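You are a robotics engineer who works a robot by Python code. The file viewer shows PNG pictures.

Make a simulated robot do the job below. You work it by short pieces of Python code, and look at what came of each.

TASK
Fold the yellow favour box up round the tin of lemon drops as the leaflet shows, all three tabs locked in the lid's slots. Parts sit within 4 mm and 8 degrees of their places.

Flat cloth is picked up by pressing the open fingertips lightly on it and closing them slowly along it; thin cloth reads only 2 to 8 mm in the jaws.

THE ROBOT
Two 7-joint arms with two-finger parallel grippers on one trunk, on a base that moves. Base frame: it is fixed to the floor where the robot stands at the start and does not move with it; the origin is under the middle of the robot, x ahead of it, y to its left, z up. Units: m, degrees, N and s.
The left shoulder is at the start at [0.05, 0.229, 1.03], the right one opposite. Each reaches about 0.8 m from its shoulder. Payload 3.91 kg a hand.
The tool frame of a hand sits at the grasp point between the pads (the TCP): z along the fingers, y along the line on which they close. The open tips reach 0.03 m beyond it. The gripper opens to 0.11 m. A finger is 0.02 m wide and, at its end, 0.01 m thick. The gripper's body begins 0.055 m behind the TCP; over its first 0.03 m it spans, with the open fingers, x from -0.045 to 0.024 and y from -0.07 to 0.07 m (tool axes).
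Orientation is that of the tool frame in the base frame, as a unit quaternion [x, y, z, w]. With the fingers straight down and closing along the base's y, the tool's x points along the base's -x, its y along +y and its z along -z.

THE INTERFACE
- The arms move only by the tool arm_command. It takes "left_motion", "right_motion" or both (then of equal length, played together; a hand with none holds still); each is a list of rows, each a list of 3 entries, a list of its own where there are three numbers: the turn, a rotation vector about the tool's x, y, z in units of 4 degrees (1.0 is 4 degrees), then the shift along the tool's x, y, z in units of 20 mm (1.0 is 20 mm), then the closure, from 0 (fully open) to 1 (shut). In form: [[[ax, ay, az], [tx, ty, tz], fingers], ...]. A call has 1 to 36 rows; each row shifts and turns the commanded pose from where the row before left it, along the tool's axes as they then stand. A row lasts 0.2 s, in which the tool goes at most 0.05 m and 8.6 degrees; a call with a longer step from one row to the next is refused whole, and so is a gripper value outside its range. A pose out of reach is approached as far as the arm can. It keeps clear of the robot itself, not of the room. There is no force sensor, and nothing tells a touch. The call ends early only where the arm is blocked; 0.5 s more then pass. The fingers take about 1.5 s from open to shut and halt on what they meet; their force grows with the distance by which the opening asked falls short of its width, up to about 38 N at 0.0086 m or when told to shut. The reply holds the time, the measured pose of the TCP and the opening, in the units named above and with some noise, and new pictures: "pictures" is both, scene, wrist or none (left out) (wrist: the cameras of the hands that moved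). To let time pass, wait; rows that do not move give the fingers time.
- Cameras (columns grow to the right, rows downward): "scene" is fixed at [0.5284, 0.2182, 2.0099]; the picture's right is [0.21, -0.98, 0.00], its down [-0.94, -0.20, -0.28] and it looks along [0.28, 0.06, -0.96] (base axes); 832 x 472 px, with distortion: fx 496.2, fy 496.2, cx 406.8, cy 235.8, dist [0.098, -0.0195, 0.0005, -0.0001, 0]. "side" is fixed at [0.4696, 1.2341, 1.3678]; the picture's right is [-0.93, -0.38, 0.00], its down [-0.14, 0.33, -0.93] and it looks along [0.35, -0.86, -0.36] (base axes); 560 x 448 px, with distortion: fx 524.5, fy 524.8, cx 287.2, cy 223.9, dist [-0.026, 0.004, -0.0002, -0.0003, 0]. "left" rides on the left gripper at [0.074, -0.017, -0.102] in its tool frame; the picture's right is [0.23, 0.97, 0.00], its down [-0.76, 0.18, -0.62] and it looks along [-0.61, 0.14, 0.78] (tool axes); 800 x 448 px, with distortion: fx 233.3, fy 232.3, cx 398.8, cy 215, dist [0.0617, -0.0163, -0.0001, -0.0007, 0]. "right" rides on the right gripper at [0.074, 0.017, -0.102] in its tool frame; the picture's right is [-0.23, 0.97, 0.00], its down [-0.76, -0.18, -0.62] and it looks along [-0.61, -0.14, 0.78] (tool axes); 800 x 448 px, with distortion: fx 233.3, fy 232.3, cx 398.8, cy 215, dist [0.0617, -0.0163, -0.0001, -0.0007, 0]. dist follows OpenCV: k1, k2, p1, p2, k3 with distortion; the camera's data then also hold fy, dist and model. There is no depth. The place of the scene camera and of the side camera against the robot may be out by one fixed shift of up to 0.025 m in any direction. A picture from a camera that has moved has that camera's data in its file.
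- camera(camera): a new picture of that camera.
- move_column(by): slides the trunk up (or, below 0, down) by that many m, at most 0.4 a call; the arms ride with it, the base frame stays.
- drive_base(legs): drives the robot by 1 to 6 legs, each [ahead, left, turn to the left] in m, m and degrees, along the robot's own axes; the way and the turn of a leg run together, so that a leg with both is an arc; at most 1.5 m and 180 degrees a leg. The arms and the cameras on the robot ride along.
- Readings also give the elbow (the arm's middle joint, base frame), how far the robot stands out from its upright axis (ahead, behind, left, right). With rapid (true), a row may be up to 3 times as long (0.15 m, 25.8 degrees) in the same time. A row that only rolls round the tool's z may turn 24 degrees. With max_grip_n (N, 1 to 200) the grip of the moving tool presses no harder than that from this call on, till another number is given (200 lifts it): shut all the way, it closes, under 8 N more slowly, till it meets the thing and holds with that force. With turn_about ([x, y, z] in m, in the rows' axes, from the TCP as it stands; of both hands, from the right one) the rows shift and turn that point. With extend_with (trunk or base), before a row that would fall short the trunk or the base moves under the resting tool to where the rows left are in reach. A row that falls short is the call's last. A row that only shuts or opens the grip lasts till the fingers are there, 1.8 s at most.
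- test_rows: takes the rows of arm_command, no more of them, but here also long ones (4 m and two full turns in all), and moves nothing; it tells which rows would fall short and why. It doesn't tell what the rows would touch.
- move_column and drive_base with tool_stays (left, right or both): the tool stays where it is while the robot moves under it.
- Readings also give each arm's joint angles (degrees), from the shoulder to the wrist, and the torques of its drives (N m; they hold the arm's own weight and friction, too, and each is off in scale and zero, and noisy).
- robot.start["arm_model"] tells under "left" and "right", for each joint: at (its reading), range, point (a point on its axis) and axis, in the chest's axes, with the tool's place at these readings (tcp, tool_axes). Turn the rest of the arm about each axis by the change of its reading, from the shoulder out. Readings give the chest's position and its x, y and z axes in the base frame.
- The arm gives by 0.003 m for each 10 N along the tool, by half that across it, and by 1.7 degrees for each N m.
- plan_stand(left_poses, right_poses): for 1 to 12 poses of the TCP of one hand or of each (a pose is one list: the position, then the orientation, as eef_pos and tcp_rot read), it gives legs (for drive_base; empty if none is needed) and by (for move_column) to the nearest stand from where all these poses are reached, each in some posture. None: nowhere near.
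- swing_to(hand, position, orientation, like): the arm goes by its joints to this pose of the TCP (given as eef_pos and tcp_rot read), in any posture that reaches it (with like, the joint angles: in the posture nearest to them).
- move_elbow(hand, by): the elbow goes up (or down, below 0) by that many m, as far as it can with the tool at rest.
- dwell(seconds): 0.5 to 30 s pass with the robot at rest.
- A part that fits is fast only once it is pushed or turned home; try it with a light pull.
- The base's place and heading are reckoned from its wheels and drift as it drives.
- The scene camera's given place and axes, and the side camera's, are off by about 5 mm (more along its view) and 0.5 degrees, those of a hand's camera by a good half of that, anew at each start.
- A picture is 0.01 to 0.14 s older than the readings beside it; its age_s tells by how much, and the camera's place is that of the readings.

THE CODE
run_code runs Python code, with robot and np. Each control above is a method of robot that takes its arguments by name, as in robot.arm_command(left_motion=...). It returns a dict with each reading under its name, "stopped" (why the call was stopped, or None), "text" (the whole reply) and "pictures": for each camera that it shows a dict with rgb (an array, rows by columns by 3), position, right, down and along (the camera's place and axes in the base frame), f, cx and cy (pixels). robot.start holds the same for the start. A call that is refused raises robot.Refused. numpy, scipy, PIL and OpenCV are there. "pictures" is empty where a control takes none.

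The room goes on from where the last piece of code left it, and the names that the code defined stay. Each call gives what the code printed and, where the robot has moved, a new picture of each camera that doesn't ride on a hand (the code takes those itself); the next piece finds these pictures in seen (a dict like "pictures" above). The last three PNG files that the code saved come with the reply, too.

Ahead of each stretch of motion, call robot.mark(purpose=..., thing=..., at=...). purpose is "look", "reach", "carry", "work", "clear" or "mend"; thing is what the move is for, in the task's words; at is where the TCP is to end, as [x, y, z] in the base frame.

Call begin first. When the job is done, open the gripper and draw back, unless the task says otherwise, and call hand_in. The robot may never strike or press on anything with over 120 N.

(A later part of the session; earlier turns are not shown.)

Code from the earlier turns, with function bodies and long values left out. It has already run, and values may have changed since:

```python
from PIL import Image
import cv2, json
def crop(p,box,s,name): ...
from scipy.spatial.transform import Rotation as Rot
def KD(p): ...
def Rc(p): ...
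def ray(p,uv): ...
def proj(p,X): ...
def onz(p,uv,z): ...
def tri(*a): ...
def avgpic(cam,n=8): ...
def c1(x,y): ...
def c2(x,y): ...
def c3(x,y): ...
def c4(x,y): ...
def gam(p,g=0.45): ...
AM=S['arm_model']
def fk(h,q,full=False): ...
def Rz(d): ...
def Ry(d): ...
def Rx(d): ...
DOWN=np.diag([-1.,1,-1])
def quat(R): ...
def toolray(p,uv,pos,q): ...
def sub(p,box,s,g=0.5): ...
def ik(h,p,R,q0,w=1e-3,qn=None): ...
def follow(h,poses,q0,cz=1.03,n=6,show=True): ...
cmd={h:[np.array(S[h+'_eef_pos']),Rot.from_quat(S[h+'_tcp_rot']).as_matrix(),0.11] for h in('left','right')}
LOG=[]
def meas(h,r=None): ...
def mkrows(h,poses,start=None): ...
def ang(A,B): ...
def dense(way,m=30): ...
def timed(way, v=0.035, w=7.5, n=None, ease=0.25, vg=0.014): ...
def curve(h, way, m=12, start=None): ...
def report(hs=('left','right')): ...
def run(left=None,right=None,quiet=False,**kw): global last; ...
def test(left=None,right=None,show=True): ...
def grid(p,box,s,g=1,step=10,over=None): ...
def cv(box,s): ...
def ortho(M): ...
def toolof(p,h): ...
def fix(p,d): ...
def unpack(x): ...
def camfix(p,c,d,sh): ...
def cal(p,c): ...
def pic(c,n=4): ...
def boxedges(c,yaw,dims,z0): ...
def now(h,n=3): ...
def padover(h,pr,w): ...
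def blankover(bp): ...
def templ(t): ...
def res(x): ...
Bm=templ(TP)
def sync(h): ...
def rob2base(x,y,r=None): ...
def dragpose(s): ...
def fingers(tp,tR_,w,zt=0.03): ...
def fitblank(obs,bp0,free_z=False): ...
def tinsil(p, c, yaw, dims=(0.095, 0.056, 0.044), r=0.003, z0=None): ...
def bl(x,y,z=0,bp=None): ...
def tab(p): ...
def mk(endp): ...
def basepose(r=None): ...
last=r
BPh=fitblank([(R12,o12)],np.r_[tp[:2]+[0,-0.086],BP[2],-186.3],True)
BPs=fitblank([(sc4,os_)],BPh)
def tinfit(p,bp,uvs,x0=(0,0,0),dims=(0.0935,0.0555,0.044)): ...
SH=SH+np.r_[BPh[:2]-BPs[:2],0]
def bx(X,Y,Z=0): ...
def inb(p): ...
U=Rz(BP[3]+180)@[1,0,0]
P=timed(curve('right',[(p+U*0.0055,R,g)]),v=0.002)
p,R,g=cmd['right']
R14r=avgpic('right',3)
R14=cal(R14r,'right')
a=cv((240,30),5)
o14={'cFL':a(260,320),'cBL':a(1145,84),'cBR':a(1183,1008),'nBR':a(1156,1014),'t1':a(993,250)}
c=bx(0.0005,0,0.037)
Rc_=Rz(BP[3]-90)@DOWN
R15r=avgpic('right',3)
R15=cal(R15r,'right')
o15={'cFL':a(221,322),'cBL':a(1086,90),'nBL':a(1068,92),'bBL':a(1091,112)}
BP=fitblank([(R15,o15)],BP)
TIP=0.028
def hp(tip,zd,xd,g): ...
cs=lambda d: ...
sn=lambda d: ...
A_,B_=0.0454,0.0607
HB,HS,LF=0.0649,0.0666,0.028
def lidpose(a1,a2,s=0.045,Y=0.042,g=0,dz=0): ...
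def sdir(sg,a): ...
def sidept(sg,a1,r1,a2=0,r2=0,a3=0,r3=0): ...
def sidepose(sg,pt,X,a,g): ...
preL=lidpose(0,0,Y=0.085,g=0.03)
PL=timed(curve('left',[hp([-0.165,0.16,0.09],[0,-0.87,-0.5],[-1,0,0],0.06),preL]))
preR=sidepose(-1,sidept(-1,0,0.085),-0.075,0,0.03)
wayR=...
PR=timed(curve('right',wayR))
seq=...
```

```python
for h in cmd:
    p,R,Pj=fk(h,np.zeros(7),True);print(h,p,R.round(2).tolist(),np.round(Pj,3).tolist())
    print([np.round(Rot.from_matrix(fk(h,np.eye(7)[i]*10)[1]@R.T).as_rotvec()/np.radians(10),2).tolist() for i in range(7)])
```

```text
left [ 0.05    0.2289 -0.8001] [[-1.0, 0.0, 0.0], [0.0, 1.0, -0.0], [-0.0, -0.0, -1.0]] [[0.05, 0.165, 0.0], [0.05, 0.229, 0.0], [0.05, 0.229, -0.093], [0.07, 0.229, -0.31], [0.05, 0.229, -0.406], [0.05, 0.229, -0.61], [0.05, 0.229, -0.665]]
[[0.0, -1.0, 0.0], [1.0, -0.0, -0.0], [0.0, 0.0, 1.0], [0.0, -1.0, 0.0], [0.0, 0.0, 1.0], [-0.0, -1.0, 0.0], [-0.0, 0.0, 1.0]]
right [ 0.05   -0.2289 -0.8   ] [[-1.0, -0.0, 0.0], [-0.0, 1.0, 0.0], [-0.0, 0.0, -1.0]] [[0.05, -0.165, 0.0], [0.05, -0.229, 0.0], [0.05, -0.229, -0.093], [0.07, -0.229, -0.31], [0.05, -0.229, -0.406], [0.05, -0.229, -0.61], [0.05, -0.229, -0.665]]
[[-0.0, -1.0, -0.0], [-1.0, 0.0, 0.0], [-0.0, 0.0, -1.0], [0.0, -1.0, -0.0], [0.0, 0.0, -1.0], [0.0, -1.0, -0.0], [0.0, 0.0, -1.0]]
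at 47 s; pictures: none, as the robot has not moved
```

```python
RG=np.array(AM['left']['range']);Fm=np.diag([1,-1,1.]);SHL=np.array([0.05,0.229,0])
def ikall(h,p,R,psis):
    if h=='right': p=Fm@p;R=Fm@R@Fm
    Wr=p-0.19*R[:,2]-SHL;d=np.linalg.norm(Wr);a=np.hypot(.02,.31);b=np.hypot(.02,.3)
    if d>a+b-1e-4: return []
    q4=180-np.degrees(np.arccos((a*a+b*b-d*d)/(2*a*b)))+np.degrees(np.arctan2(.02,.31)+np.arctan2(.02,.3))*(-1)*(-1)
    best=None
    for c in (q4,q4-2*np.degrees(np.arctan2(.02,.31)+np.arctan2(.02,.3))):
        w=np.array([.02,0,-.31])+Ry(-c)@[-.02,0,-.3]
        if abs(np.linalg.norm(w)-d)<1e-4: best=(c,w)
    q4,w=best;u=Wr/d;e0=np.array([.02,0,-.31]);w=w/d;e1=e0-w*(e0@w);e1/=np.linalg.norm(e1)
    dn=np.array([0,0,-1.])-u*(-u[2]);dn/=np.linalg.norm(dn);out_=np.cross(u,dn);res=[]
    for ps in psis:   # 0: elbow down, 90: out
        e=dn*cs(ps)+out_*sn(ps);R3=np.array([u,e,np.cross(u,e)]).T@np.array([w,e1,np.cross(w,e1)])
        y,x,z=Rot.from_matrix(R3).as_euler('YXZ',degrees=True);Rw=(R3@Ry(-q4)).T@R@DOWN.T
        z1,y1,z2=Rot.from_matrix(Rw).as_euler('ZYZ',degrees=True);wr=lambda v:(np.array(v)+180)%360-180
        for bs,sh_ in enumerate(((-y,x,z),(-y+180,180-x,z+180))):
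            for bw,w_ in enumerate(((z1,-y1,z2),(z1+180,y1,z2+180))):
                q=wr([*sh_,q4,*w_]);el=SHL+R3@e0
                res.append((ps,bs,bw,q,Fm@el if h=='right' else el))
    return res
def margin(q): return np.minimum(q-RG[:,0],RG[:,1]-q).min()
def torob(ps,cz,shift=(0,0)):
    c,y=basepose();Rm=Rz(-y);return [(Rm@(p-np.r_[c[:2],cz])-np.r_[shift,0],Rm@R) for p,R,g in ps]
def scan(h,ps,cz,shift=(0,0),top=5,psis=np.arange(-20,181,10)):
    sols=[ikall(h,p,R,psis) for p,R in torob(ps,cz,shift)]
    if min(len(s) for s in sols)==0: print('out of reach');return
    out=[]
    for i in range(len(sols[0])):
        Q=np.array([s[i][3] for s in sols]);E=np.array([s[i][4] for s in sols])+[0,0,cz]
        jump=np.abs(np.diff(Q,axis=0)).max();m=min(margin(q) for q in Q)
        if jump<120: out.append((round(m),sols[0][i][:3],'j6min',round(np.abs(Q[:,5]).min()),Q[0].round().tolist(),Q[-1].round().tolist(),'elb',E[0].round(2).tolist(),E[-1].round(2).tolist()))
    for o in sorted(out,key=lambda o:-o[0])[:top]: print('  ',*o)
q=np.array([30,40,-20,100,30,40,10.]);p,R=fk('right',q);print([r[3].round() for r in ikall('right',p,R,[40])][:2],[np.linalg.norm(fk('right',r[3])[0]-p).round(4) for r in ikall('right',p,R,[40])])
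seqL=[preL]+[lidpose(x,0) for x in range(0,91,15)]+[lidpose(90,x) for x in range(15,106,15)]
def seqS(sg): return [sidepose(sg,sidept(sg,0,0.06),-0.07,0,0.03)]+[sidepose(sg,sidept(sg,x,0.05),-0.03,x,0) for x in range(0,91,15)]+[sidepose(sg,sidept(sg,90,HS,0,LF,x,0.014),0.012,90+x,0) for x in range(0,121,15)]
for cz in (1.03,1.13,1.23):
  for sft in ((0,0),(-0.07,0)):
    print('trunk',cz,'base',sft);print(' left lid');scan('left',seqL,cz,sft,2);print(' right wall');scan('right',seqS(-1),cz,sft,2);print(' left wall');scan('left',seqS(1),cz,sft,2)
```

```text
[array([  28.,   36.,  -15.,  100., -158.,  -38., -164.]), array([ 28.,  36., -15., 100.,  22.,  38.,  16.])] [np.float64(0.0001), np.float64(0.0001), np.float64(0.0001), np.float64(0.0001)]
trunk 1.03 base (0, 0)
 left lid
   21 (np.int64(0), 0, 1) j6min 87 [8.0, 1.0, 4.0, 111.0, -88.0, 94.0, -151.0] [38.0, -1.0, -2.0, 77.0, -91.0, 88.0, 40.0] elb [0.11, 0.23, 0.73] [0.26, 0.22, 0.8]
   20 (np.int64(10), 0, 1) j6min 79 [7.0, 9.0, -1.0, 111.0, -82.0, 85.0, -152.0] [38.0, 5.0, -10.0, 77.0, -83.0, 82.0, 40.0] elb [0.11, 0.28, 0.73] [0.26, 0.25, 0.8]
 right wall
   10 (np.int64(0), 0, 1) j6min 33 [-15.0, 4.0, -16.0, 134.0, 148.0, 33.0, 118.0] [12.0, -6.0, -24.0, 123.0, 148.0, 52.0, -99.0] elb [-0.01, -0.25, 0.73] [0.13, -0.19, 0.73]
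   10 (np.int64(10), 0, 1) j6min 38 [-12.0, 13.0, -21.0, 134.0, 141.0, 38.0, 131.0] [16.0, 2.0, -29.0, 123.0, 147.0, 57.0, -89.0] elb [0.01, -0.29, 0.73] [0.15, -0.23, 0.74]
 left wall
   18 (np.int64(20), 0, 1) j6min 59 [7.0, 17.0, -50.0, 126.0, 124.0, 62.0, 149.0] [28.0, -1.0, -47.0, 112.0, 135.0, 68.0, -73.0] elb [0.1, 0.3, 0.73] [0.21, 0.21, 0.76]
   17 (np.int64(30), 0, 1) j6min 66 [15.0, 22.0, -57.0, 126.0, 126.0, 70.0, 155.0] [34.0, 4.0, -53.0, 112.0, 138.0, 74.0, -67.0] elb [0.13, 0.33, 0.75] [0.23, 0.24, 0.78]
trunk 1.03 base (-0.07, 0)
 left lid
   17 (np.int64(0), 0, 1) j6min 88 [20.0, 1.0, 3.0, 95.0, -88.0, 93.0, -155.0] [53.0, -1.0, -1.0, 50.0, -90.0, 88.0, 28.0] elb [0.17, 0.24, 0.74] [0.31, 0.22, 0.86]
   16 (np.int64(10), 0, 1) j6min 80 [20.0, 8.0, -3.0, 95.0, -82.0, 86.0, -156.0] [53.0, 3.0, -10.0, 50.0, -81.0, 84.0, 27.0] elb [0.17, 0.27, 0.75] [0.31, 0.24, 0.86]
 right wall
   10 (np.int64(10), 0, 1) j6min 36 [-0.0, 9.0, -18.0, 122.0, 149.0, 36.0, 124.0] [25.0, -1.0, -25.0, 109.0, 150.0, 50.0, -89.0] elb [0.07, -0.27, 0.72] [0.2, -0.22, 0.76]
   10 (np.int64(20), 0, 1) j6min 40 [3.0, 17.0, -23.0, 122.0, 145.0, 41.0, 136.0] [29.0, 7.0, -31.0, 109.0, 150.0, 54.0, -80.0] elb [0.08, -0.31, 0.73] [0.21, -0.25, 0.77]
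 left wall
   19 (np.int64(20), 0, 1) j6min 51 [13.0, 11.0, -42.0, 115.0, 130.0, 54.0, 147.0] [34.0, -4.0, -41.0, 98.0, 138.0, 59.0, -71.0] elb [0.13, 0.28, 0.74] [0.24, 0.2, 0.78]
   18 (np.int64(30), 0, 1) j6min 57 [19.0, 17.0, -49.0, 115.0, 132.0, 61.0, 153.0] [40.0, 2.0, -48.0, 98.0, 142.0, 64.0, -65.0] elb [0.16, 0.31, 0.75] [0.26, 0.22, 0.8]
trunk 1.13 base (0, 0)
 left lid
   15 (np.int64(120), 0, 0) j6min 46 [78.0, 44.0, -129.0, 97.0, -144.0, -50.0, -67.0] [83.0, 25.0, -125.0, 65.0, -144.0, -60.0, 151.0] elb [0.28, 0.43, 1.07] [0.33, 0.35, 1.08]
   8 (np.int64(110), 0, 0) j6min 40 [69.0, 48.0, -116.0, 97.0, -156.0, -47.0, -58.0] [77.0, 28.0, -114.0, 65.0, -155.0, -57.0, 157.0] elb [0.25, 0.45, 1.04] [0.32, 0.36, 1.06]
 right wall
   17 (np.int64(0), 0, 1) j6min 18 [-20.0, 6.0, -16.0, 118.0, 114.0, 18.0, 155.0] [3.0, -1.0, -25.0, 114.0, 134.0, 36.0, -80.0] elb [-0.04, -0.25, 0.83] [0.08, -0.21, 0.82]
   14 (np.int64(-10), 0, 1) j6min 10 [-22.0, -2.0, -10.0, 118.0, 126.0, 10.0, 138.0] [-1.0, -9.0, -20.0, 114.0, 138.0, 30.0, -92.0] elb [-0.05, -0.21, 0.84] [0.07, -0.17, 0.82]
 left wall
   9 (np.int64(-10), 0, 1) j6min 28 [-14.0, 1.0, -31.0, 111.0, 98.0, 31.0, 162.0] [5.0, -14.0, -33.0, 103.0, 115.0, 38.0, -72.0] elb [-0.01, 0.22, 0.83] [0.09, 0.15, 0.83]
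   7 (np.int64(0), 0, 1) j6min 36 [-9.0, 7.0, -37.0, 111.0, 102.0, 39.0, 165.0] [9.0, -7.0, -38.0, 103.0, 118.0, 45.0, -67.0] elb [0.01, 0.26, 0.82] [0.11, 0.18, 0.83]
trunk 1.13 base (-0.07, 0)
 left lid
   9 (np.int64(130), 0, 0) j6min 57 [83.0, 33.0, -137.0, 81.0, -136.0, -61.0, -62.0] [77.0, 9.0, -131.0, 29.0, -138.0, -77.0, 163.0] elb [0.31, 0.39, 1.08] [0.35, 0.26, 1.05]
   7 (np.int64(120), 0, 0) j6min 52 [77.0, 37.0, -126.0, 81.0, -146.0, -57.0, -56.0] [75.0, 11.0, -121.0, 29.0, -148.0, -76.0, 165.0] elb [0.3, 0.4, 1.06] [0.35, 0.27, 1.04]
 right wall
   18 (np.int64(0), 0, 1) j6min 16 [-8.0, 2.0, -12.0, 108.0, 128.0, 16.0, 141.0] [13.0, -5.0, -20.0, 100.0, 138.0, 31.0, -82.0] elb [0.03, -0.23, 0.82] [0.14, -0.2, 0.83]
   17 (np.int64(10), 0, 1) j6min 22 [-5.0, 9.0, -19.0, 108.0, 120.0, 23.0, 155.0] [16.0, 2.0, -26.0, 100.0, 136.0, 37.0, -72.0] elb [0.04, -0.27, 0.82] [0.15, -0.23, 0.84]
 left wall
   11 (np.int64(0), 0, 1) j6min 30 [-1.0, 1.0, -30.0, 101.0, 107.0, 32.0, 161.0] [18.0, -12.0, -31.0, 90.0, 119.0, 39.0, -66.0] elb [0.06, 0.22, 0.82] [0.16, 0.16, 0.85]
   7 (np.int64(10), 0, 1) j6min 37 [3.0, 7.0, -37.0, 101.0, 109.0, 39.0, 165.0] [22.0, -6.0, -38.0, 90.0, 122.0, 45.0, -60.0] elb [0.08, 0.25, 0.82] [0.18, 0.18, 0.85]
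trunk 1.23 base (0, 0)
 left lid
   16 (np.int64(120), 0, 0) j6min 52 [61.0, 36.0, -124.0, 76.0, -148.0, -59.0, -68.0] [67.0, 16.0, -122.0, 41.0, -147.0, -70.0, 150.0] elb [0.27, 0.4, 1.09] [0.32, 0.3, 1.1]
   8 (np.int64(130), 0, 0) j6min 57 [67.0, 32.0, -135.0, 76.0, -138.0, -62.0, -74.0] [70.0, 14.0, -133.0, 41.0, -136.0, -73.0, 147.0] elb [0.29, 0.38, 1.11] [0.33, 0.29, 1.11]
 right wall
   6 (np.int64(120), 0, 0) j6min 95 [63.0, 25.0, -140.0, 98.0, -37.0, -102.0, 50.0] [79.0, 16.0, -137.0, 99.0, -19.0, -96.0, -164.0] elb [0.3, -0.35, 1.09] [0.34, -0.3, 1.16]
   1 (np.int64(110), 0, 0) j6min 92 [57.0, 31.0, -131.0, 98.0, -44.0, -97.0, 44.0] [74.0, 21.0, -129.0, 99.0, -26.0, -93.0, -171.0] elb [0.27, -0.37, 1.07] [0.33, -0.33, 1.13]
 left wall
   1 (np.int64(110), 0, 0) j6min 96 [63.0, 9.0, -139.0, 91.0, -25.0, -106.0, 48.0] [74.0, 3.0, -129.0, 88.0, -14.0, -96.0, -171.0] elb [0.32, 0.26, 1.07] [0.35, 0.23, 1.13]
   0 (np.int64(120), 0, 0) j6min 97 [67.0, 3.0, -147.0, 91.0, -16.0, -109.0, 55.0] [79.0, -2.0, -137.0, 88.0, -6.0, -97.0, -164.0] elb [0.33, 0.24, 1.09] [0.35, 0.21, 1.16]
trunk 1.23 base (-0.07, 0)
 left lid
out of reach
 right wall
   8 (np.int64(120), 0, 0) j6min 82 [65.0, 25.0, -135.0, 87.0, -35.0, -90.0, 51.0] [79.0, 15.0, -133.0, 85.0, -19.0, -82.0, -164.0] elb [0.3, -0.35, 1.09] [0.34, -0.3, 1.16]
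   3 (np.int64(130), 0, 0) j6min 84 [69.0, 20.0, -144.0, 87.0, -28.0, -93.0, 57.0] [83.0, 10.0, -141.0, 85.0, -12.0, -84.0, -157.0] elb [0.32, -0.32, 1.11] [0.35, -0.27, 1.18]
 left wall
   6 (np.int64(120), 0, 0) j6min 84 [67.0, 6.0, -141.0, 81.0, -19.0, -95.0, 52.0] [78.0, -1.0, -133.0, 74.0, -8.0, -84.0, -165.0] elb [0.33, 0.25, 1.09] [0.35, 0.21, 1.15]
   1 (np.int64(110), 0, 0) j6min 82 [62.0, 11.0, -132.0, 81.0, -27.0, -93.0, 46.0] [73.0, 3.0, -125.0, 74.0, -15.0, -82.0, -171.0] elb [0.32, 0.27, 1.08] [0.34, 0.23, 1.13]
at 47 s; pictures: none, as the robot has not moved
```

```python
FLIP=Rz(180)
def flip(ps): return [(p,R@FLIP,g) for p,R,g in ps]
def clear_ok(h,p,R,el,cz,shift):
    c,y=basepose();wr=p-0.19*R[:,2];edge=(Rz(-y)@(bx(-0.027,0,0)-c))[0]-shift[0];zt=BP[2]-cz
    for t in np.linspace(0,1,8):
        q=el+(wr-el)*t;dx=max(edge-q[0],0);dz=max(q[2]-zt,0) if q[2]>zt-0.03 else q[2]-zt+0.03
        if np.hypot(dx,dz)<0.052: return False
    return abs(el[1])>0.2 or el[0]>0.2
def dp(h,ps,cz,shift=(0,0),psis=np.arange(-10,151,10),show=True):
    T=torob(ps,cz,shift);sols=[ikall(h,p,R,psis) for p,R in T]
    if min(len(s) for s in sols)==0: print('   out of reach');return
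    res={}
    for bs in(0,1):
      for bw in (0,1):
        L=[[s for s in so if s[1]==bs and s[2]==bw] for so in sols]
        sc=[[min(margin(s[3]),abs(s[3][5])+5) if clear_ok(h,*T[i],s[4],cz,shift) else -99 for s in l] for i,l in enumerate(L)]
        best=[(sc[0][j],sc[0][j],[j]) for j in range(len(psis))]
        for i in range(1,len(L)):
            nb=[]
            for j in range(len(psis)):
                c=[(min(best[k][0],sc[i][j]),best[k][1]+min(sc[i][j],30)-6*abs(k-j),best[k][2]+[j]) for k in range(max(0,j-1),min(len(psis),j+2)) if np.abs(L[i][j][3]-L[i-1][k][3]).max()<100]
                nb.append(max(c) if c else (-999,0,[0]*(i+1)))
            best=nb
        b=max(best)
        if b[0]>3:
            Q=[L[i][j][3] for i,j in enumerate(b[2])];res[bs,bw]=Q
            if show: print('    m',round(b[0]),(bs,bw),'psi',[int(psis[b[2][i]]) for i in(0,len(Q)//2,-1)],*[Q[i].round().astype(int).tolist() for i in(0,len(Q)//2,-1)])
    return res
for cz in (1.03,1.13,1.2):
  for sft in ((0,0),(-0.07,0)):
    print('trunk',cz,'base',sft)
    for n,h,ps in(('lid','left',seqL),('rwall','right',seqS(-1)),('lwall','left',seqS(1))):
        print('  ',n,'cam out');dp(h,ps,cz,sft);print('  ',n,'cam in');dp(h,flip(ps),cz,sft)
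```

```text
trunk 1.03 base (0, 0)
   lid cam out
    m 12 (0, 0) psi [110, 120, 120] [87, 54, -122, 111, -152, -41, -51] [108, 36, -129, 93, -138, -49, 51] [97, 30, -126, 77, -142, -55, 158]
    m 21 (0, 1) psi [0, 60, 70] [8, 1, 4, 111, -88, 94, -151] [55, 36, -52, 93, -42, 48, -69] [61, 33, -66, 77, -25, 51, 16]
   lid cam in
    m 9 (0, 0) psi [0, 50, 70] [8, 1, 4, 111, 92, -94, -151] [49, 32, -42, 93, 128, -54, -63] [61, 33, -66, 77, 155, -51, 16]
    m 14 (0, 1) psi [100, 100, 120] [74, 57, -105, 111, 13, 38, -39] [91, 43, -104, 93, 16, 41, 70] [97, 30, -126, 77, 38, 55, 158]
   rwall cam out
    m 5 (0, 0) psi [110, 110, 140] [87, 42, -132, 134, -30, -101, 29] [103, 33, -118, 126, -3, -90, -67] [121, 13, -142, 123, 9, -91, -159]
    m 10 (0, 1) psi [10, 10, 10] [-12, 13, -21, 134, 141, 38, 131] [19, 2, -27, 126, 151, 60, 27] [16, 2, -29, 123, 147, 57, -89]
   rwall cam in
    m 10 (0, 0) psi [30, 30, 30] [-3, 29, -32, 134, -46, -51, 150] [28, 17, -38, 126, -28, -68, 44] [26, 16, -41, 123, -32, -67, -72]
   lwall cam out
    m 11 (0, 0) psi [60, 80, 140] [42, 31, -84, 126, -44, -90, -7] [75, 19, -89, 115, -15, -95, -93] [118, -2, -134, 112, 21, -93, -161]
    m 18 (0, 1) psi [20, 30, 30] [7, 17, -50, 126, 124, 62, 149] [35, 5, -51, 115, 141, 75, 50] [34, 4, -53, 112, 138, 74, -67]
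   lwall cam in
    m 18 (0, 0) psi [20, 40, 40] [7, 17, -50, 126, -56, -62, 149] [42, 9, -57, 115, -35, -80, 57] [41, 9, -60, 112, -38, -79, -60]
trunk 1.03 base (-0.07, 0)
   lid cam out
    m 7 (0, 0) psi [120, 120, 130] [94, 43, -130, 95, -143, -52, -51] [102, 28, -125, 72, -143, -57, 62] [94, 17, -133, 50, -136, -69, 165]
    m 17 (0, 1) psi [0, 40, 40] [20, 1, 3, 95, -88, 93, -155] [54, 20, -36, 72, -57, 66, -68] [58, 14, -38, 50, -53, 72, 22]
   lid cam in
    m 17 (0, 0) psi [0, 40, 40] [20, 1, 3, 95, 92, -93, -155] [54, 20, -36, 72, 123, -66, -68] [58, 14, -38, 50, 127, -72, 22]
    m 7 (0, 1) psi [60, 90, 130] [36, 41, -46, 95, -41, 53, 5] [83, 33, -90, 72, 0, 51, 82] [94, 17, -133, 50, 44, 69, 165]
   rwall cam out
    m 5 (0, 0) psi [100, 110, 140] [78, 46, -114, 122, -29, -84, 22] [101, 31, -116, 111, -3, -78, -67] [118, 13, -142, 109, 7, -79, -160]
    m 10 (0, 1) psi [30, 10, 10] [7, 25, -30, 122, 142, 47, 147] [27, 0, -23, 111, 154, 53, 27] [25, -1, -25, 109, 150, 50, -89]
   rwall cam in
    m 22 (0, 0) psi [30, 30, 30] [7, 25, -30, 122, -38, -47, 147] [35, 14, -35, 111, -25, -60, 45] [33, 13, -38, 109, -29, -58, -72]
   lwall cam out
    m 8 (0, 0) psi [70, 80, 140] [53, 30, -86, 115, -35, -84, 0] [76, 18, -86, 101, -13, -82, -92] [115, -1, -136, 98, 18, -81, -164]
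    m 20 (0, 1) psi [20, 20, 30] [13, 11, -42, 115, 130, 54, 147] [36, -3, -39, 101, 142, 61, 45] [40, 2, -48, 98, 142, 64, -65]
   lwall cam in
    m 25 (0, 0) psi [20, 50, 50] [13, 11, -42, 115, -50, -54, 147] [53, 12, -61, 101, -28, -74, 66] [52, 10, -63, 98, -31, -73, -51]
trunk 1.13 base (0, 0)
   lid cam out
    m 16 (0, 0) psi [120, 120, 120] [78, 44, -129, 97, -144, -50, -67] [93, 33, -128, 86, -139, -52, 42] [83, 25, -125, 65, -144, -60, 151]
   lid cam in
    m 21 (0, 1) psi [70, 100, 120] [26, 46, -56, 97, -31, 49, -17] [79, 39, -104, 86, 15, 45, 59] [83, 25, -125, 65, 36, 60, 151]
   rwall cam out
    m 6 (0, 0) psi [80, 80, 130] [40, 48, -95, 118, -54, -81, 18] [61, 37, -92, 118, -31, -82, -84] [100, 15, -141, 114, -5, -97, -162]
    m 17 (0, 1) psi [0, 10, 10] [-20, 6, -16, 118, 114, 18, 155] [7, 6, -29, 118, 138, 44, 43] [6, 6, -31, 114, 132, 42, -71]
   rwall cam in
    m 17 (0, 0) psi [0, 10, 10] [-20, 6, -16, 118, -66, -18, 155] [7, 6, -29, 118, -42, -44, 43] [6, 6, -31, 114, -48, -42, -71]
   lwall cam out
    m 10 (0, 0) psi [50, 60, 130] [26, 29, -80, 111, -59, -78, 2] [49, 18, -80, 107, -37, -83, -97] [98, -2, -136, 103, 8, -99, -162]
    m 9 (0, 1) psi [-10, 30, 30] [-14, 1, -31, 111, 98, 31, 162] [27, 9, -56, 107, 130, 66, 65] [26, 8, -58, 103, 127, 66, -51]
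   lwall cam in
    m 9 (0, 0) psi [-10, 30, 30] [-14, 1, -31, 111, -82, -31, 162] [27, 9, -56, 107, -50, -66, 65] [26, 8, -58, 103, -53, -66, -51]
trunk 1.13 base (-0.07, 0)
   lid cam out
    m 9 (0, 0) psi [120, 120, 130] [77, 37, -126, 81, -146, -57, -56] [89, 25, -124, 63, -144, -61, 54] [77, 9, -131, 29, -138, -77, 163]
   lid cam in
    m 9 (0, 1) psi [60, 90, 130] [31, 36, -49, 81, -38, 59, -10] [72, 29, -91, 63, 1, 56, 71] [77, 9, -131, 29, 42, 77, 163]
   rwall cam out
    m 8 (0, 0) psi [80, 90, 130] [43, 44, -88, 108, -49, -71, 19] [72, 33, -99, 104, -24, -75, -75] [98, 15, -139, 100, -6, -84, -163]
    m 21 (0, 1) psi [0, 20, 20] [-8, 2, -12, 108, 128, 16, 141] [21, 9, -31, 104, 141, 43, 51] [20, 9, -33, 100, 135, 42, -63]
   rwall cam in
    m 21 (0, 0) psi [0, 20, 20] [-8, 2, -12, 108, -52, -16, 141] [21, 9, -31, 104, -39, -43, 51] [20, 9, -33, 100, -45, -42, -63]
   lwall cam out
    m 7 (0, 0) psi [60, 80, 130] [37, 27, -81, 101, -51, -73, 7] [67, 17, -93, 94, -25, -79, -82] [96, -1, -135, 90, 5, -86, -165]
    m 11 (0, 1) psi [0, 30, 40] [-1, 1, -30, 101, 107, 32, 161] [33, 5, -50, 94, 133, 57, 66] [38, 8, -60, 90, 133, 62, -44]
   lwall cam in
    m 11 (0, 0) psi [0, 40, 40] [-1, 1, -30, 101, -73, -32, 161] [38, 9, -58, 94, -43, -62, 72] [38, 8, -60, 90, -47, -62, -44]
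trunk 1.2 base (0, 0)
   lid cam out
    m 17 (0, 0) psi [120, 120, 120] [66, 39, -125, 83, -147, -56, -68] [83, 30, -126, 77, -141, -55, 38] [72, 19, -123, 50, -146, -66, 150]
   lid cam in
    m 22 (0, 1) psi [60, 80, 120] [17, 36, -48, 83, -40, 58, -21] [55, 35, -79, 77, -12, 49, 69] [72, 19, -123, 50, 34, 66, 150]
   rwall cam out
    m 6 (0, 0) psi [70, 80, 120] [24, 42, -82, 104, -66, -72, 23] [54, 35, -95, 108, -39, -80, -76] [84, 17, -136, 104, -17, -96, -166]
   rwall cam in
   lwall cam out
    m 6 (0, 0) psi [40, 70, 120] [16, 25, -72, 98, -71, -68, 11] [52, 18, -93, 98, -39, -84, -82] [83, 0, -135, 94, -4, -98, -166]
   lwall cam in
trunk 1.2 base (-0.07, 0)
   lid cam out
   out of reach
   lid cam in
   out of reach
   rwall cam out
    m 7 (0, 0) psi [80, 100, 130] [38, 38, -90, 94, -57, -70, 28] [72, 28, -112, 95, -27, -77, -61] [88, 12, -140, 91, -11, -85, -159]
   rwall cam in
   lwall cam out
    m 7 (0, 0) psi [70, 90, 130] [40, 23, -93, 88, -53, -77, 22] [67, 13, -106, 85, -26, -80, -68] [86, -4, -140, 80, 1, -85, -161]
   lwall cam in
at 47 s; pictures: none, as the robot has not moved
```

```python
def lidpose(a1,a2,s=0.045,Y=0.042,g=0,dz=0,dx=0):
    d1=np.array([-cs(a1),0,sn(a1)]);d2=np.array([-cs(a1+a2),0,sn(a1+a2)])
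    return hp(np.array([-A_+dx,Y,dz])+HB*d1+s*d2,[0,-1,0],-d2,g)
def sidepose(sg,pt,X,a,g): return hp(pt+[X,0,0],[1,0,0],-sdir(sg,a),g)
def solve(h,pose,psi,bs,bw):
    p,R=torob([pose],1.03)[0];return [s[3] for s in ikall(h,p,R,[psi]) if s[1]==bs and s[2]==bw][0]
def swingcheck(h,q1):
    q0=np.array(last[h+'_joint angles']);c,y=basepose()
    for t in np.linspace(0,1,9):
        p,R,Pj=fk(h,q0+(q1-q0)*t,True);f=lambda v:(inb(c+Rz(y)@v)*1000).round().astype(int).tolist()
        print(round(t,2),'tip',f(p+0.03*R[:,2]),'wrist',f(Pj[5]),'elbow',f(Pj[3]))
hiL=lidpose(0,0,Y=0.14,dz=0.06,g=0.11)
for ps in (100,110,120):
    q1=solve('left',hiL,ps,0,1);print(ps,q1.round())
q1=solve('left',hiL,105,0,1);swingcheck('left',q1)
seqL=[lidpose(0,0,Y=0.085)]+[lidpose(x,0) for x in range(0,91,15)]+[lidpose(90,x) for x in range(15,106,15)]
follow('left',[(p+[0,0,1.03],R) for p,R in torob(seqL[::2],1.03)],q1,n=3)
```

```text
100 [  83.   68. -105.  115.    8.   44.  -26.]
110 [ 102.   65. -128.  115.   21.   46.  -38.]
120 [ 114.   59. -144.  115.   33.   50.  -48.]
0.0 tip [-195, 285, 259] wrist [-196, 285, 479] elbow [-419, 474, 409]
0.12 tip [-124, 389, 252] wrist [-205, 391, 457] elbow [-470, 512, 381]
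0.25 tip [-79, 492, 236] wrist [-219, 480, 405] elbow [-505, 544, 337]
0.38 tip [-46, 553, 203] wrist [-224, 534, 331] elbow [-519, 568, 284]
0.5 tip [-10, 550, 164] wrist [-213, 547, 249] elbow [-511, 583, 232]
0.62 tip [21, 476, 135] wrist [-191, 521, 176] elbow [-483, 588, 189]
0.75 tip [18, 351, 118] wrist [-168, 468, 121] elbow [-442, 585, 164]
0.88 tip [-43, 219, 99] wrist [-155, 407, 84] elbow [-394, 573, 159]
1.0 tip [-155, 138, 60] wrist [-155, 358, 60] elbow [-350, 556, 177]
[  80.   56. -113.  111.   20.   39.  -45.] err 0.0 0.0 elbow [0.23 0.48 0.99]
[  85.   50. -113.  113.   28.   32.  -32.] err 0.0 0.0 elbow [0.26 0.46 1.  ]
[  99.   47. -120.  111.   36.   36.    0.] err 0.0 0.0 elbow [0.27 0.45 1.05]
[ 107.   40. -127.  100.   42.   44.   34.] err 0.0 0.0 elbow [0.29 0.42 1.09]
[ 110.   33. -133.   90.   47.   52.   65.] err 0.0 0.0 elbow [0.31 0.38 1.11]
[ 110.   28. -138.   83.   51.   58.   93.] err 0.0 0.0 elbow [0.32 0.36 1.11]
[ 108.   24. -143.   79.   56.   62.  121.] err 0.0 0.0 elbow [0.33 0.34 1.1 ]
[ 107.   21. -147.   77.   60.   65.  148.] err 0.0 0.0 elbow [0.34 0.33 1.1 ]
at 47 s; pictures: none, as the robot has not moved
```

```python
def swing(h,pose,like):
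    global last
    r=robot.swing_to(hand=h,position=pose[0].tolist(),orientation=quat(pose[1]),like=[float(v) for v in like]);last=r;LOG.append(r)
    cmd[h][0]=np.array(pose[0]);cmd[h][1]=pose[1];print('t',r['t'],r['stopped']);report([h]);print('true dev',(now(h,1)[0]-cmd[h][0])*1000)
hiL=lidpose(0,0,Y=0.13,dz=0.04,g=0.11);q1=solve('left',hiL,92,0,1);print(q1.round())
robot.mark(purpose="reach",thing="favour box: the lid, by its side edge",at=lidpose(0,0)[0].tolist())
swing('left',hiL,q1)
preL=lidpose(0,0,Y=0.07,g=0.03)
PL=timed(curve('left',[lidpose(0,0,Y=0.095,dz=0.005,g=0.055),preL]),v=0.03,vg=0.016)
test(left=PL+[lidpose(0,0)]+[lidpose(x,0) for x in range(10,91,10)]+[lidpose(90,x) for x in range(10,101,10)])
```

```text
[ 62.  67. -84. 114.  -4.  43. -19.]
t 51.9 None
left p [0.4449 0.4022 0.8918] dev mm [-0.3  0.6 -0.2] deg [ 0.2 -0.2 -0.1] grip 0.1098 
   q [61.1, 66.7, -82.5, 113.9, -4.6, 42.9, -18.7] tq [8.28, 3.17, 6.19, 2.09, 0.66, 0.32, -0.01] elb [0.279, 0.8159, 0.9636]
true dev [-1.4254 -0.602   0.2711]
every row is in reach
at 52 s; pictures: scene, side
```

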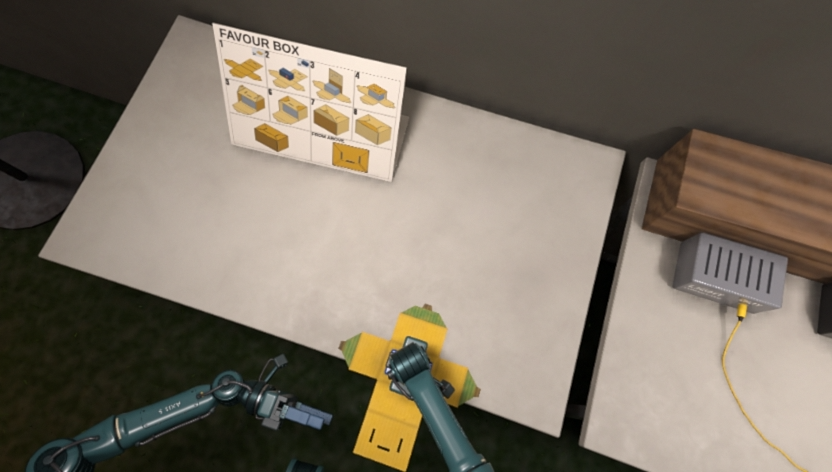

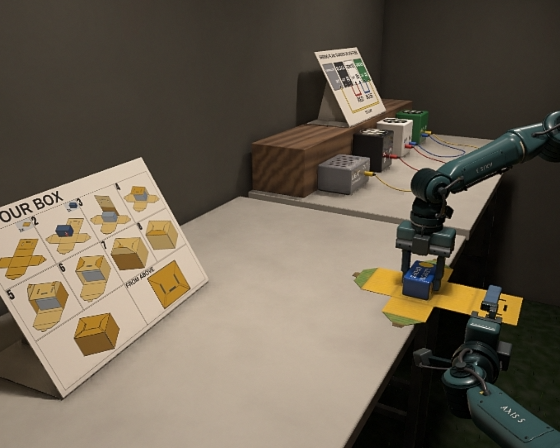

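```python
L4r=avgpic('left',4);L4=cal(L4r,'left')
run(left=PL)
L5r=avgpic('left',4);L5=cal(L5r,'left');tp,tR_=toolof(L5r,'left');print(inb(tp+TIP*tR_[:,2]))
def grid(p,box,s,g=1,step=10,over=None):
    im=np.array(sub(p,box,s,g)).copy()
    for x in range((box[0]//step+1)*step,box[2],step):
        X=int((x-box[0]+.5)*s);cv2.line(im,(X,0),(X,8),(255,0,0),1);cv2.putText(im,str(x),(X-12,20),0,0.4,(255,0,0),1)
    for y in range((box[1]//step+1)*step,box[3],step):
        Y=int((y-box[1]+.5)*s);cv2.line(im,(0,Y),(8,Y),(255,0,0),1);cv2.putText(im,str(y),(10,Y+4),0,0.4,(255,0,0),1)
    for L in (over or []):
        L=np.array(L,float)
        if len(L)>1: L=np.concatenate([np.linspace(a,b,8) for a,b in zip(L[:-1],L[1:])])
        Y=(L-p['position'])@Rc(p).T;ok=(Y[:,2]>0.01)&(np.hypot(Y[:,0],Y[:,1])<1.85*Y[:,2])
        uv=(proj(p,L)-[box[0]-.5,box[1]-.5])*s
        if len(uv)==1:
            if ok[0]: cv2.circle(im,tuple(uv[0].round().astype(int).tolist()),3,(255,0,255),1)
        else:
            for i in range(len(uv)-1):
                if ok[i] and ok[i+1]: cv2.line(im,tuple((uv[i]*16).round().astype(int).tolist()),tuple((uv[i+1]*16).round().astype(int).tolist()),(255,0,255),1,cv2.LINE_AA,4)
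    return Image.fromarray(im)
grid(L4,(250,0,550,290),4.5,g=0.7,step=20,over=blankover(BP)[:1]).save('a.png')
grid(L5,(250,0,550,290),4.5,g=0.7,step=20,over=blankover(BP)[:1]).save('b.png')
```

```text
t 53.8 rows 7 chest [0.053, 0.3323, 1.0305]
left p [0.436  0.3416 0.8526] dev mm [-3.  -0.3  0.6] deg [-0.  -0.1 -0.2] grip 0.0302 
   q [56.5, 55.8, -83.5, 111.5, -6.5, 34.8, -22.9] tq [8.84, 3.29, 6.24, 2.75, 0.5, 0.34, 0.01] elb [0.3104, 0.7829, 0.9282]
[-0.1578  0.0676  0.0015]
at 54 s; pictures: scene, side, a.png, b.png
```

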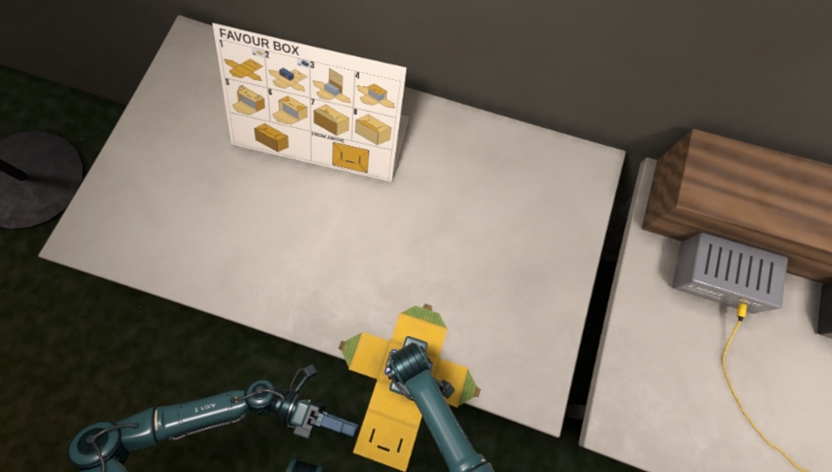

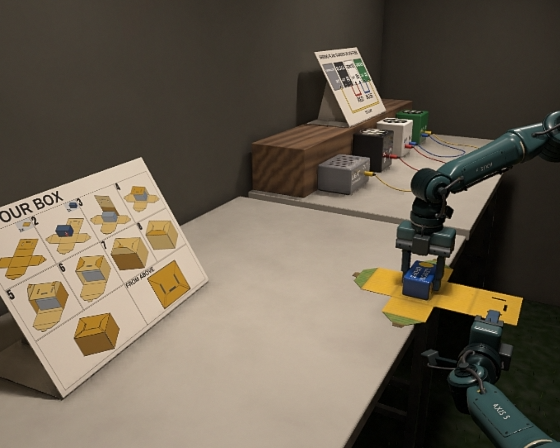

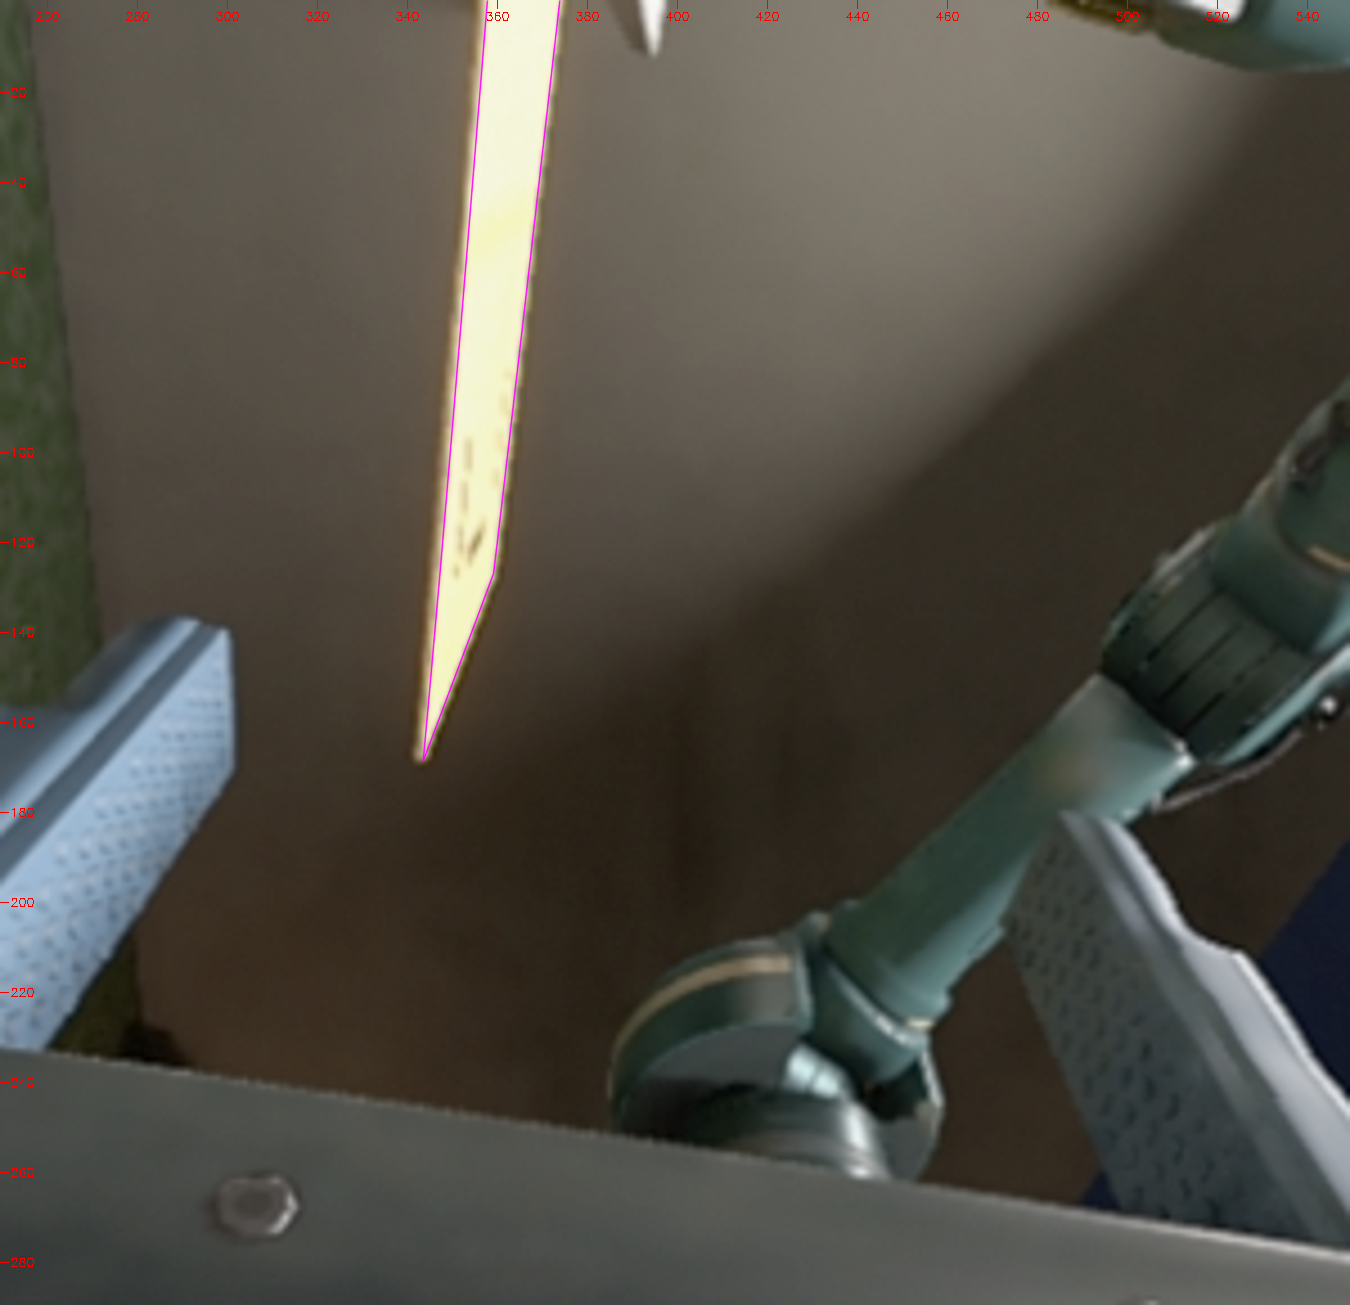

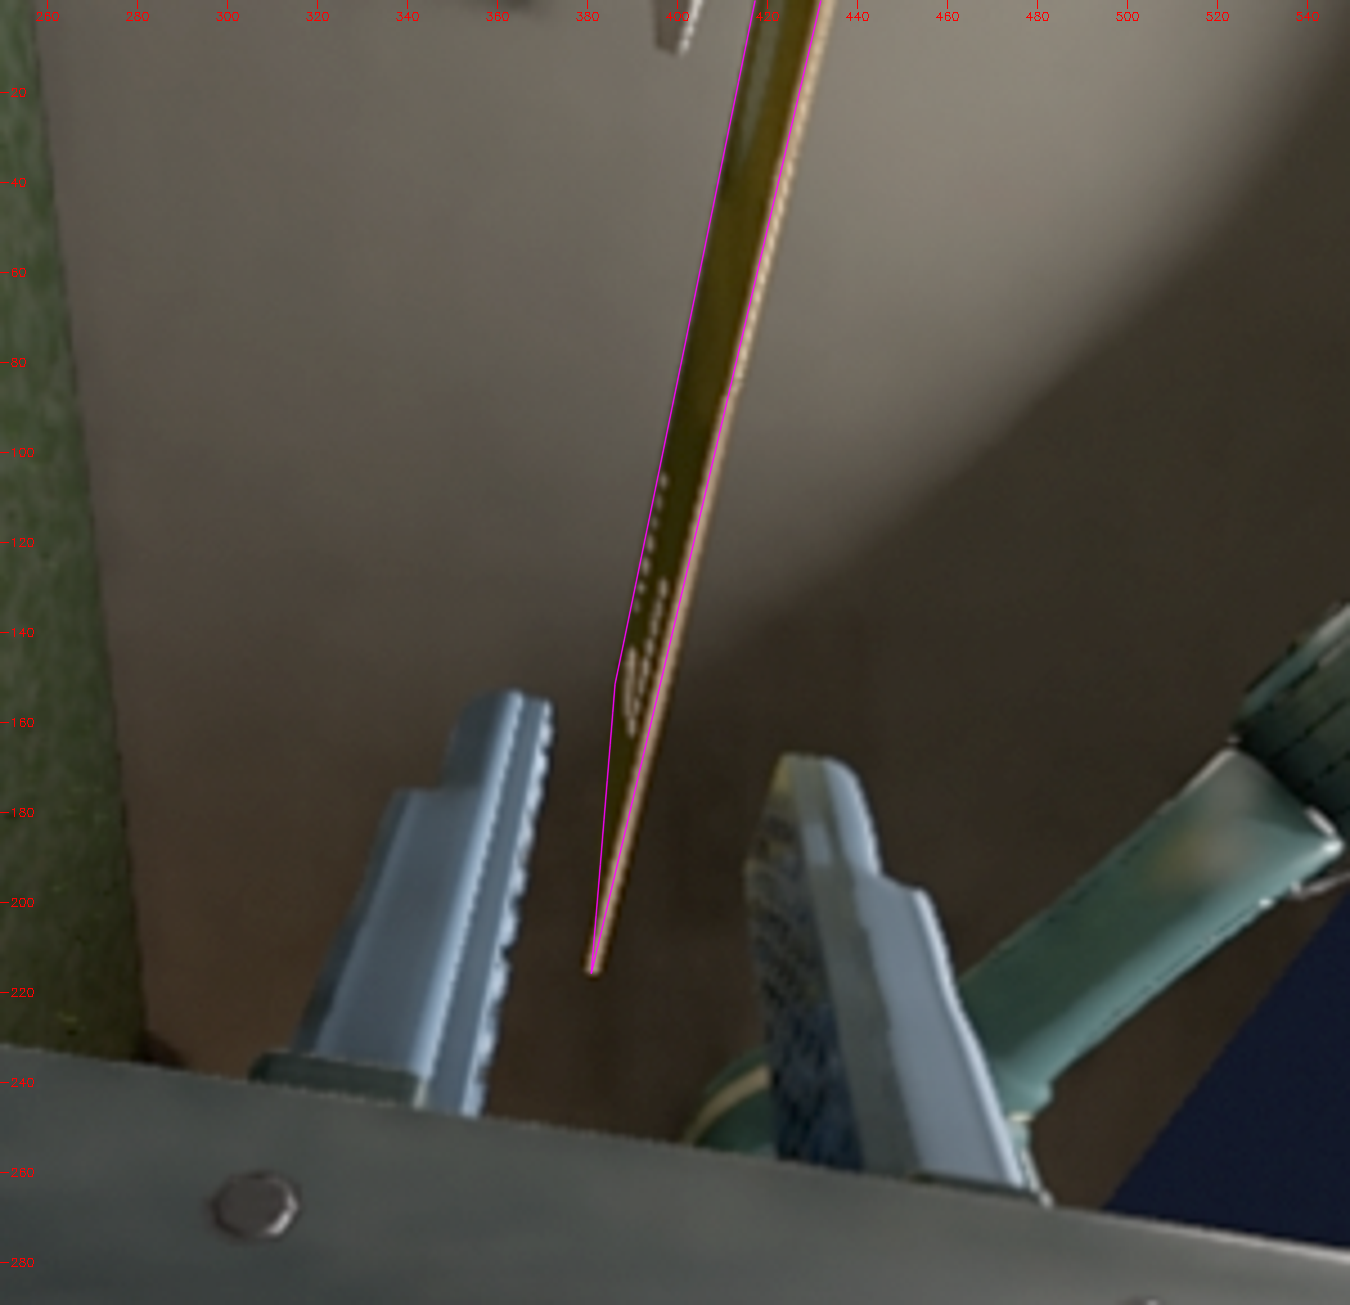

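```python
def tipof(h):
    tp,tR_=now(h,1);RB=Rz(BP[3]+180);return inb(tp+TIP*tR_[:,2])*1000,RB.T@tR_
sync('left')
P=timed(curve('left',[lidpose(0,0,Y=0.042,g=0.012)]),v=0.012,vg=0.008)
run(left=P+[lidpose(0,0,g=0.005),lidpose(0,0,g=0.0)],max_grip_n=12)
print(tipof('left'))
L6r=avgpic('left',4);L6=cal(L6r,'left')
grid(L6,(300,100,500,280),7,g=0.7,step=20,over=blankover(BP)[:1]).save('a.png')
```

```text
t 56.1 rows 7 chest [0.053, 0.3323, 1.0305]
left p [0.4374 0.318  0.8505] dev mm [ 1.3  4.  -1.5] deg [ 0.1 -0.1  0.2] grip 0.0004 
   q [56.6, 51.7, -83.8, 110.6, -7.3, 31.3, -22.4] tq [9.1, 2.51, 6.37, 2.73, 0.48, 0.38, -0.01] elb [0.3253, 0.7674, 0.9186]
(array([-153.1115,   43.4912,   -1.889 ]), array([[ 1.    , -0.0011,  0.002 ],
       [ 0.002 ,  0.0005, -1.    ],
       [ 0.0011,  1.    ,  0.0005]]))
at 56 s; pictures: scene, side, a.png
```

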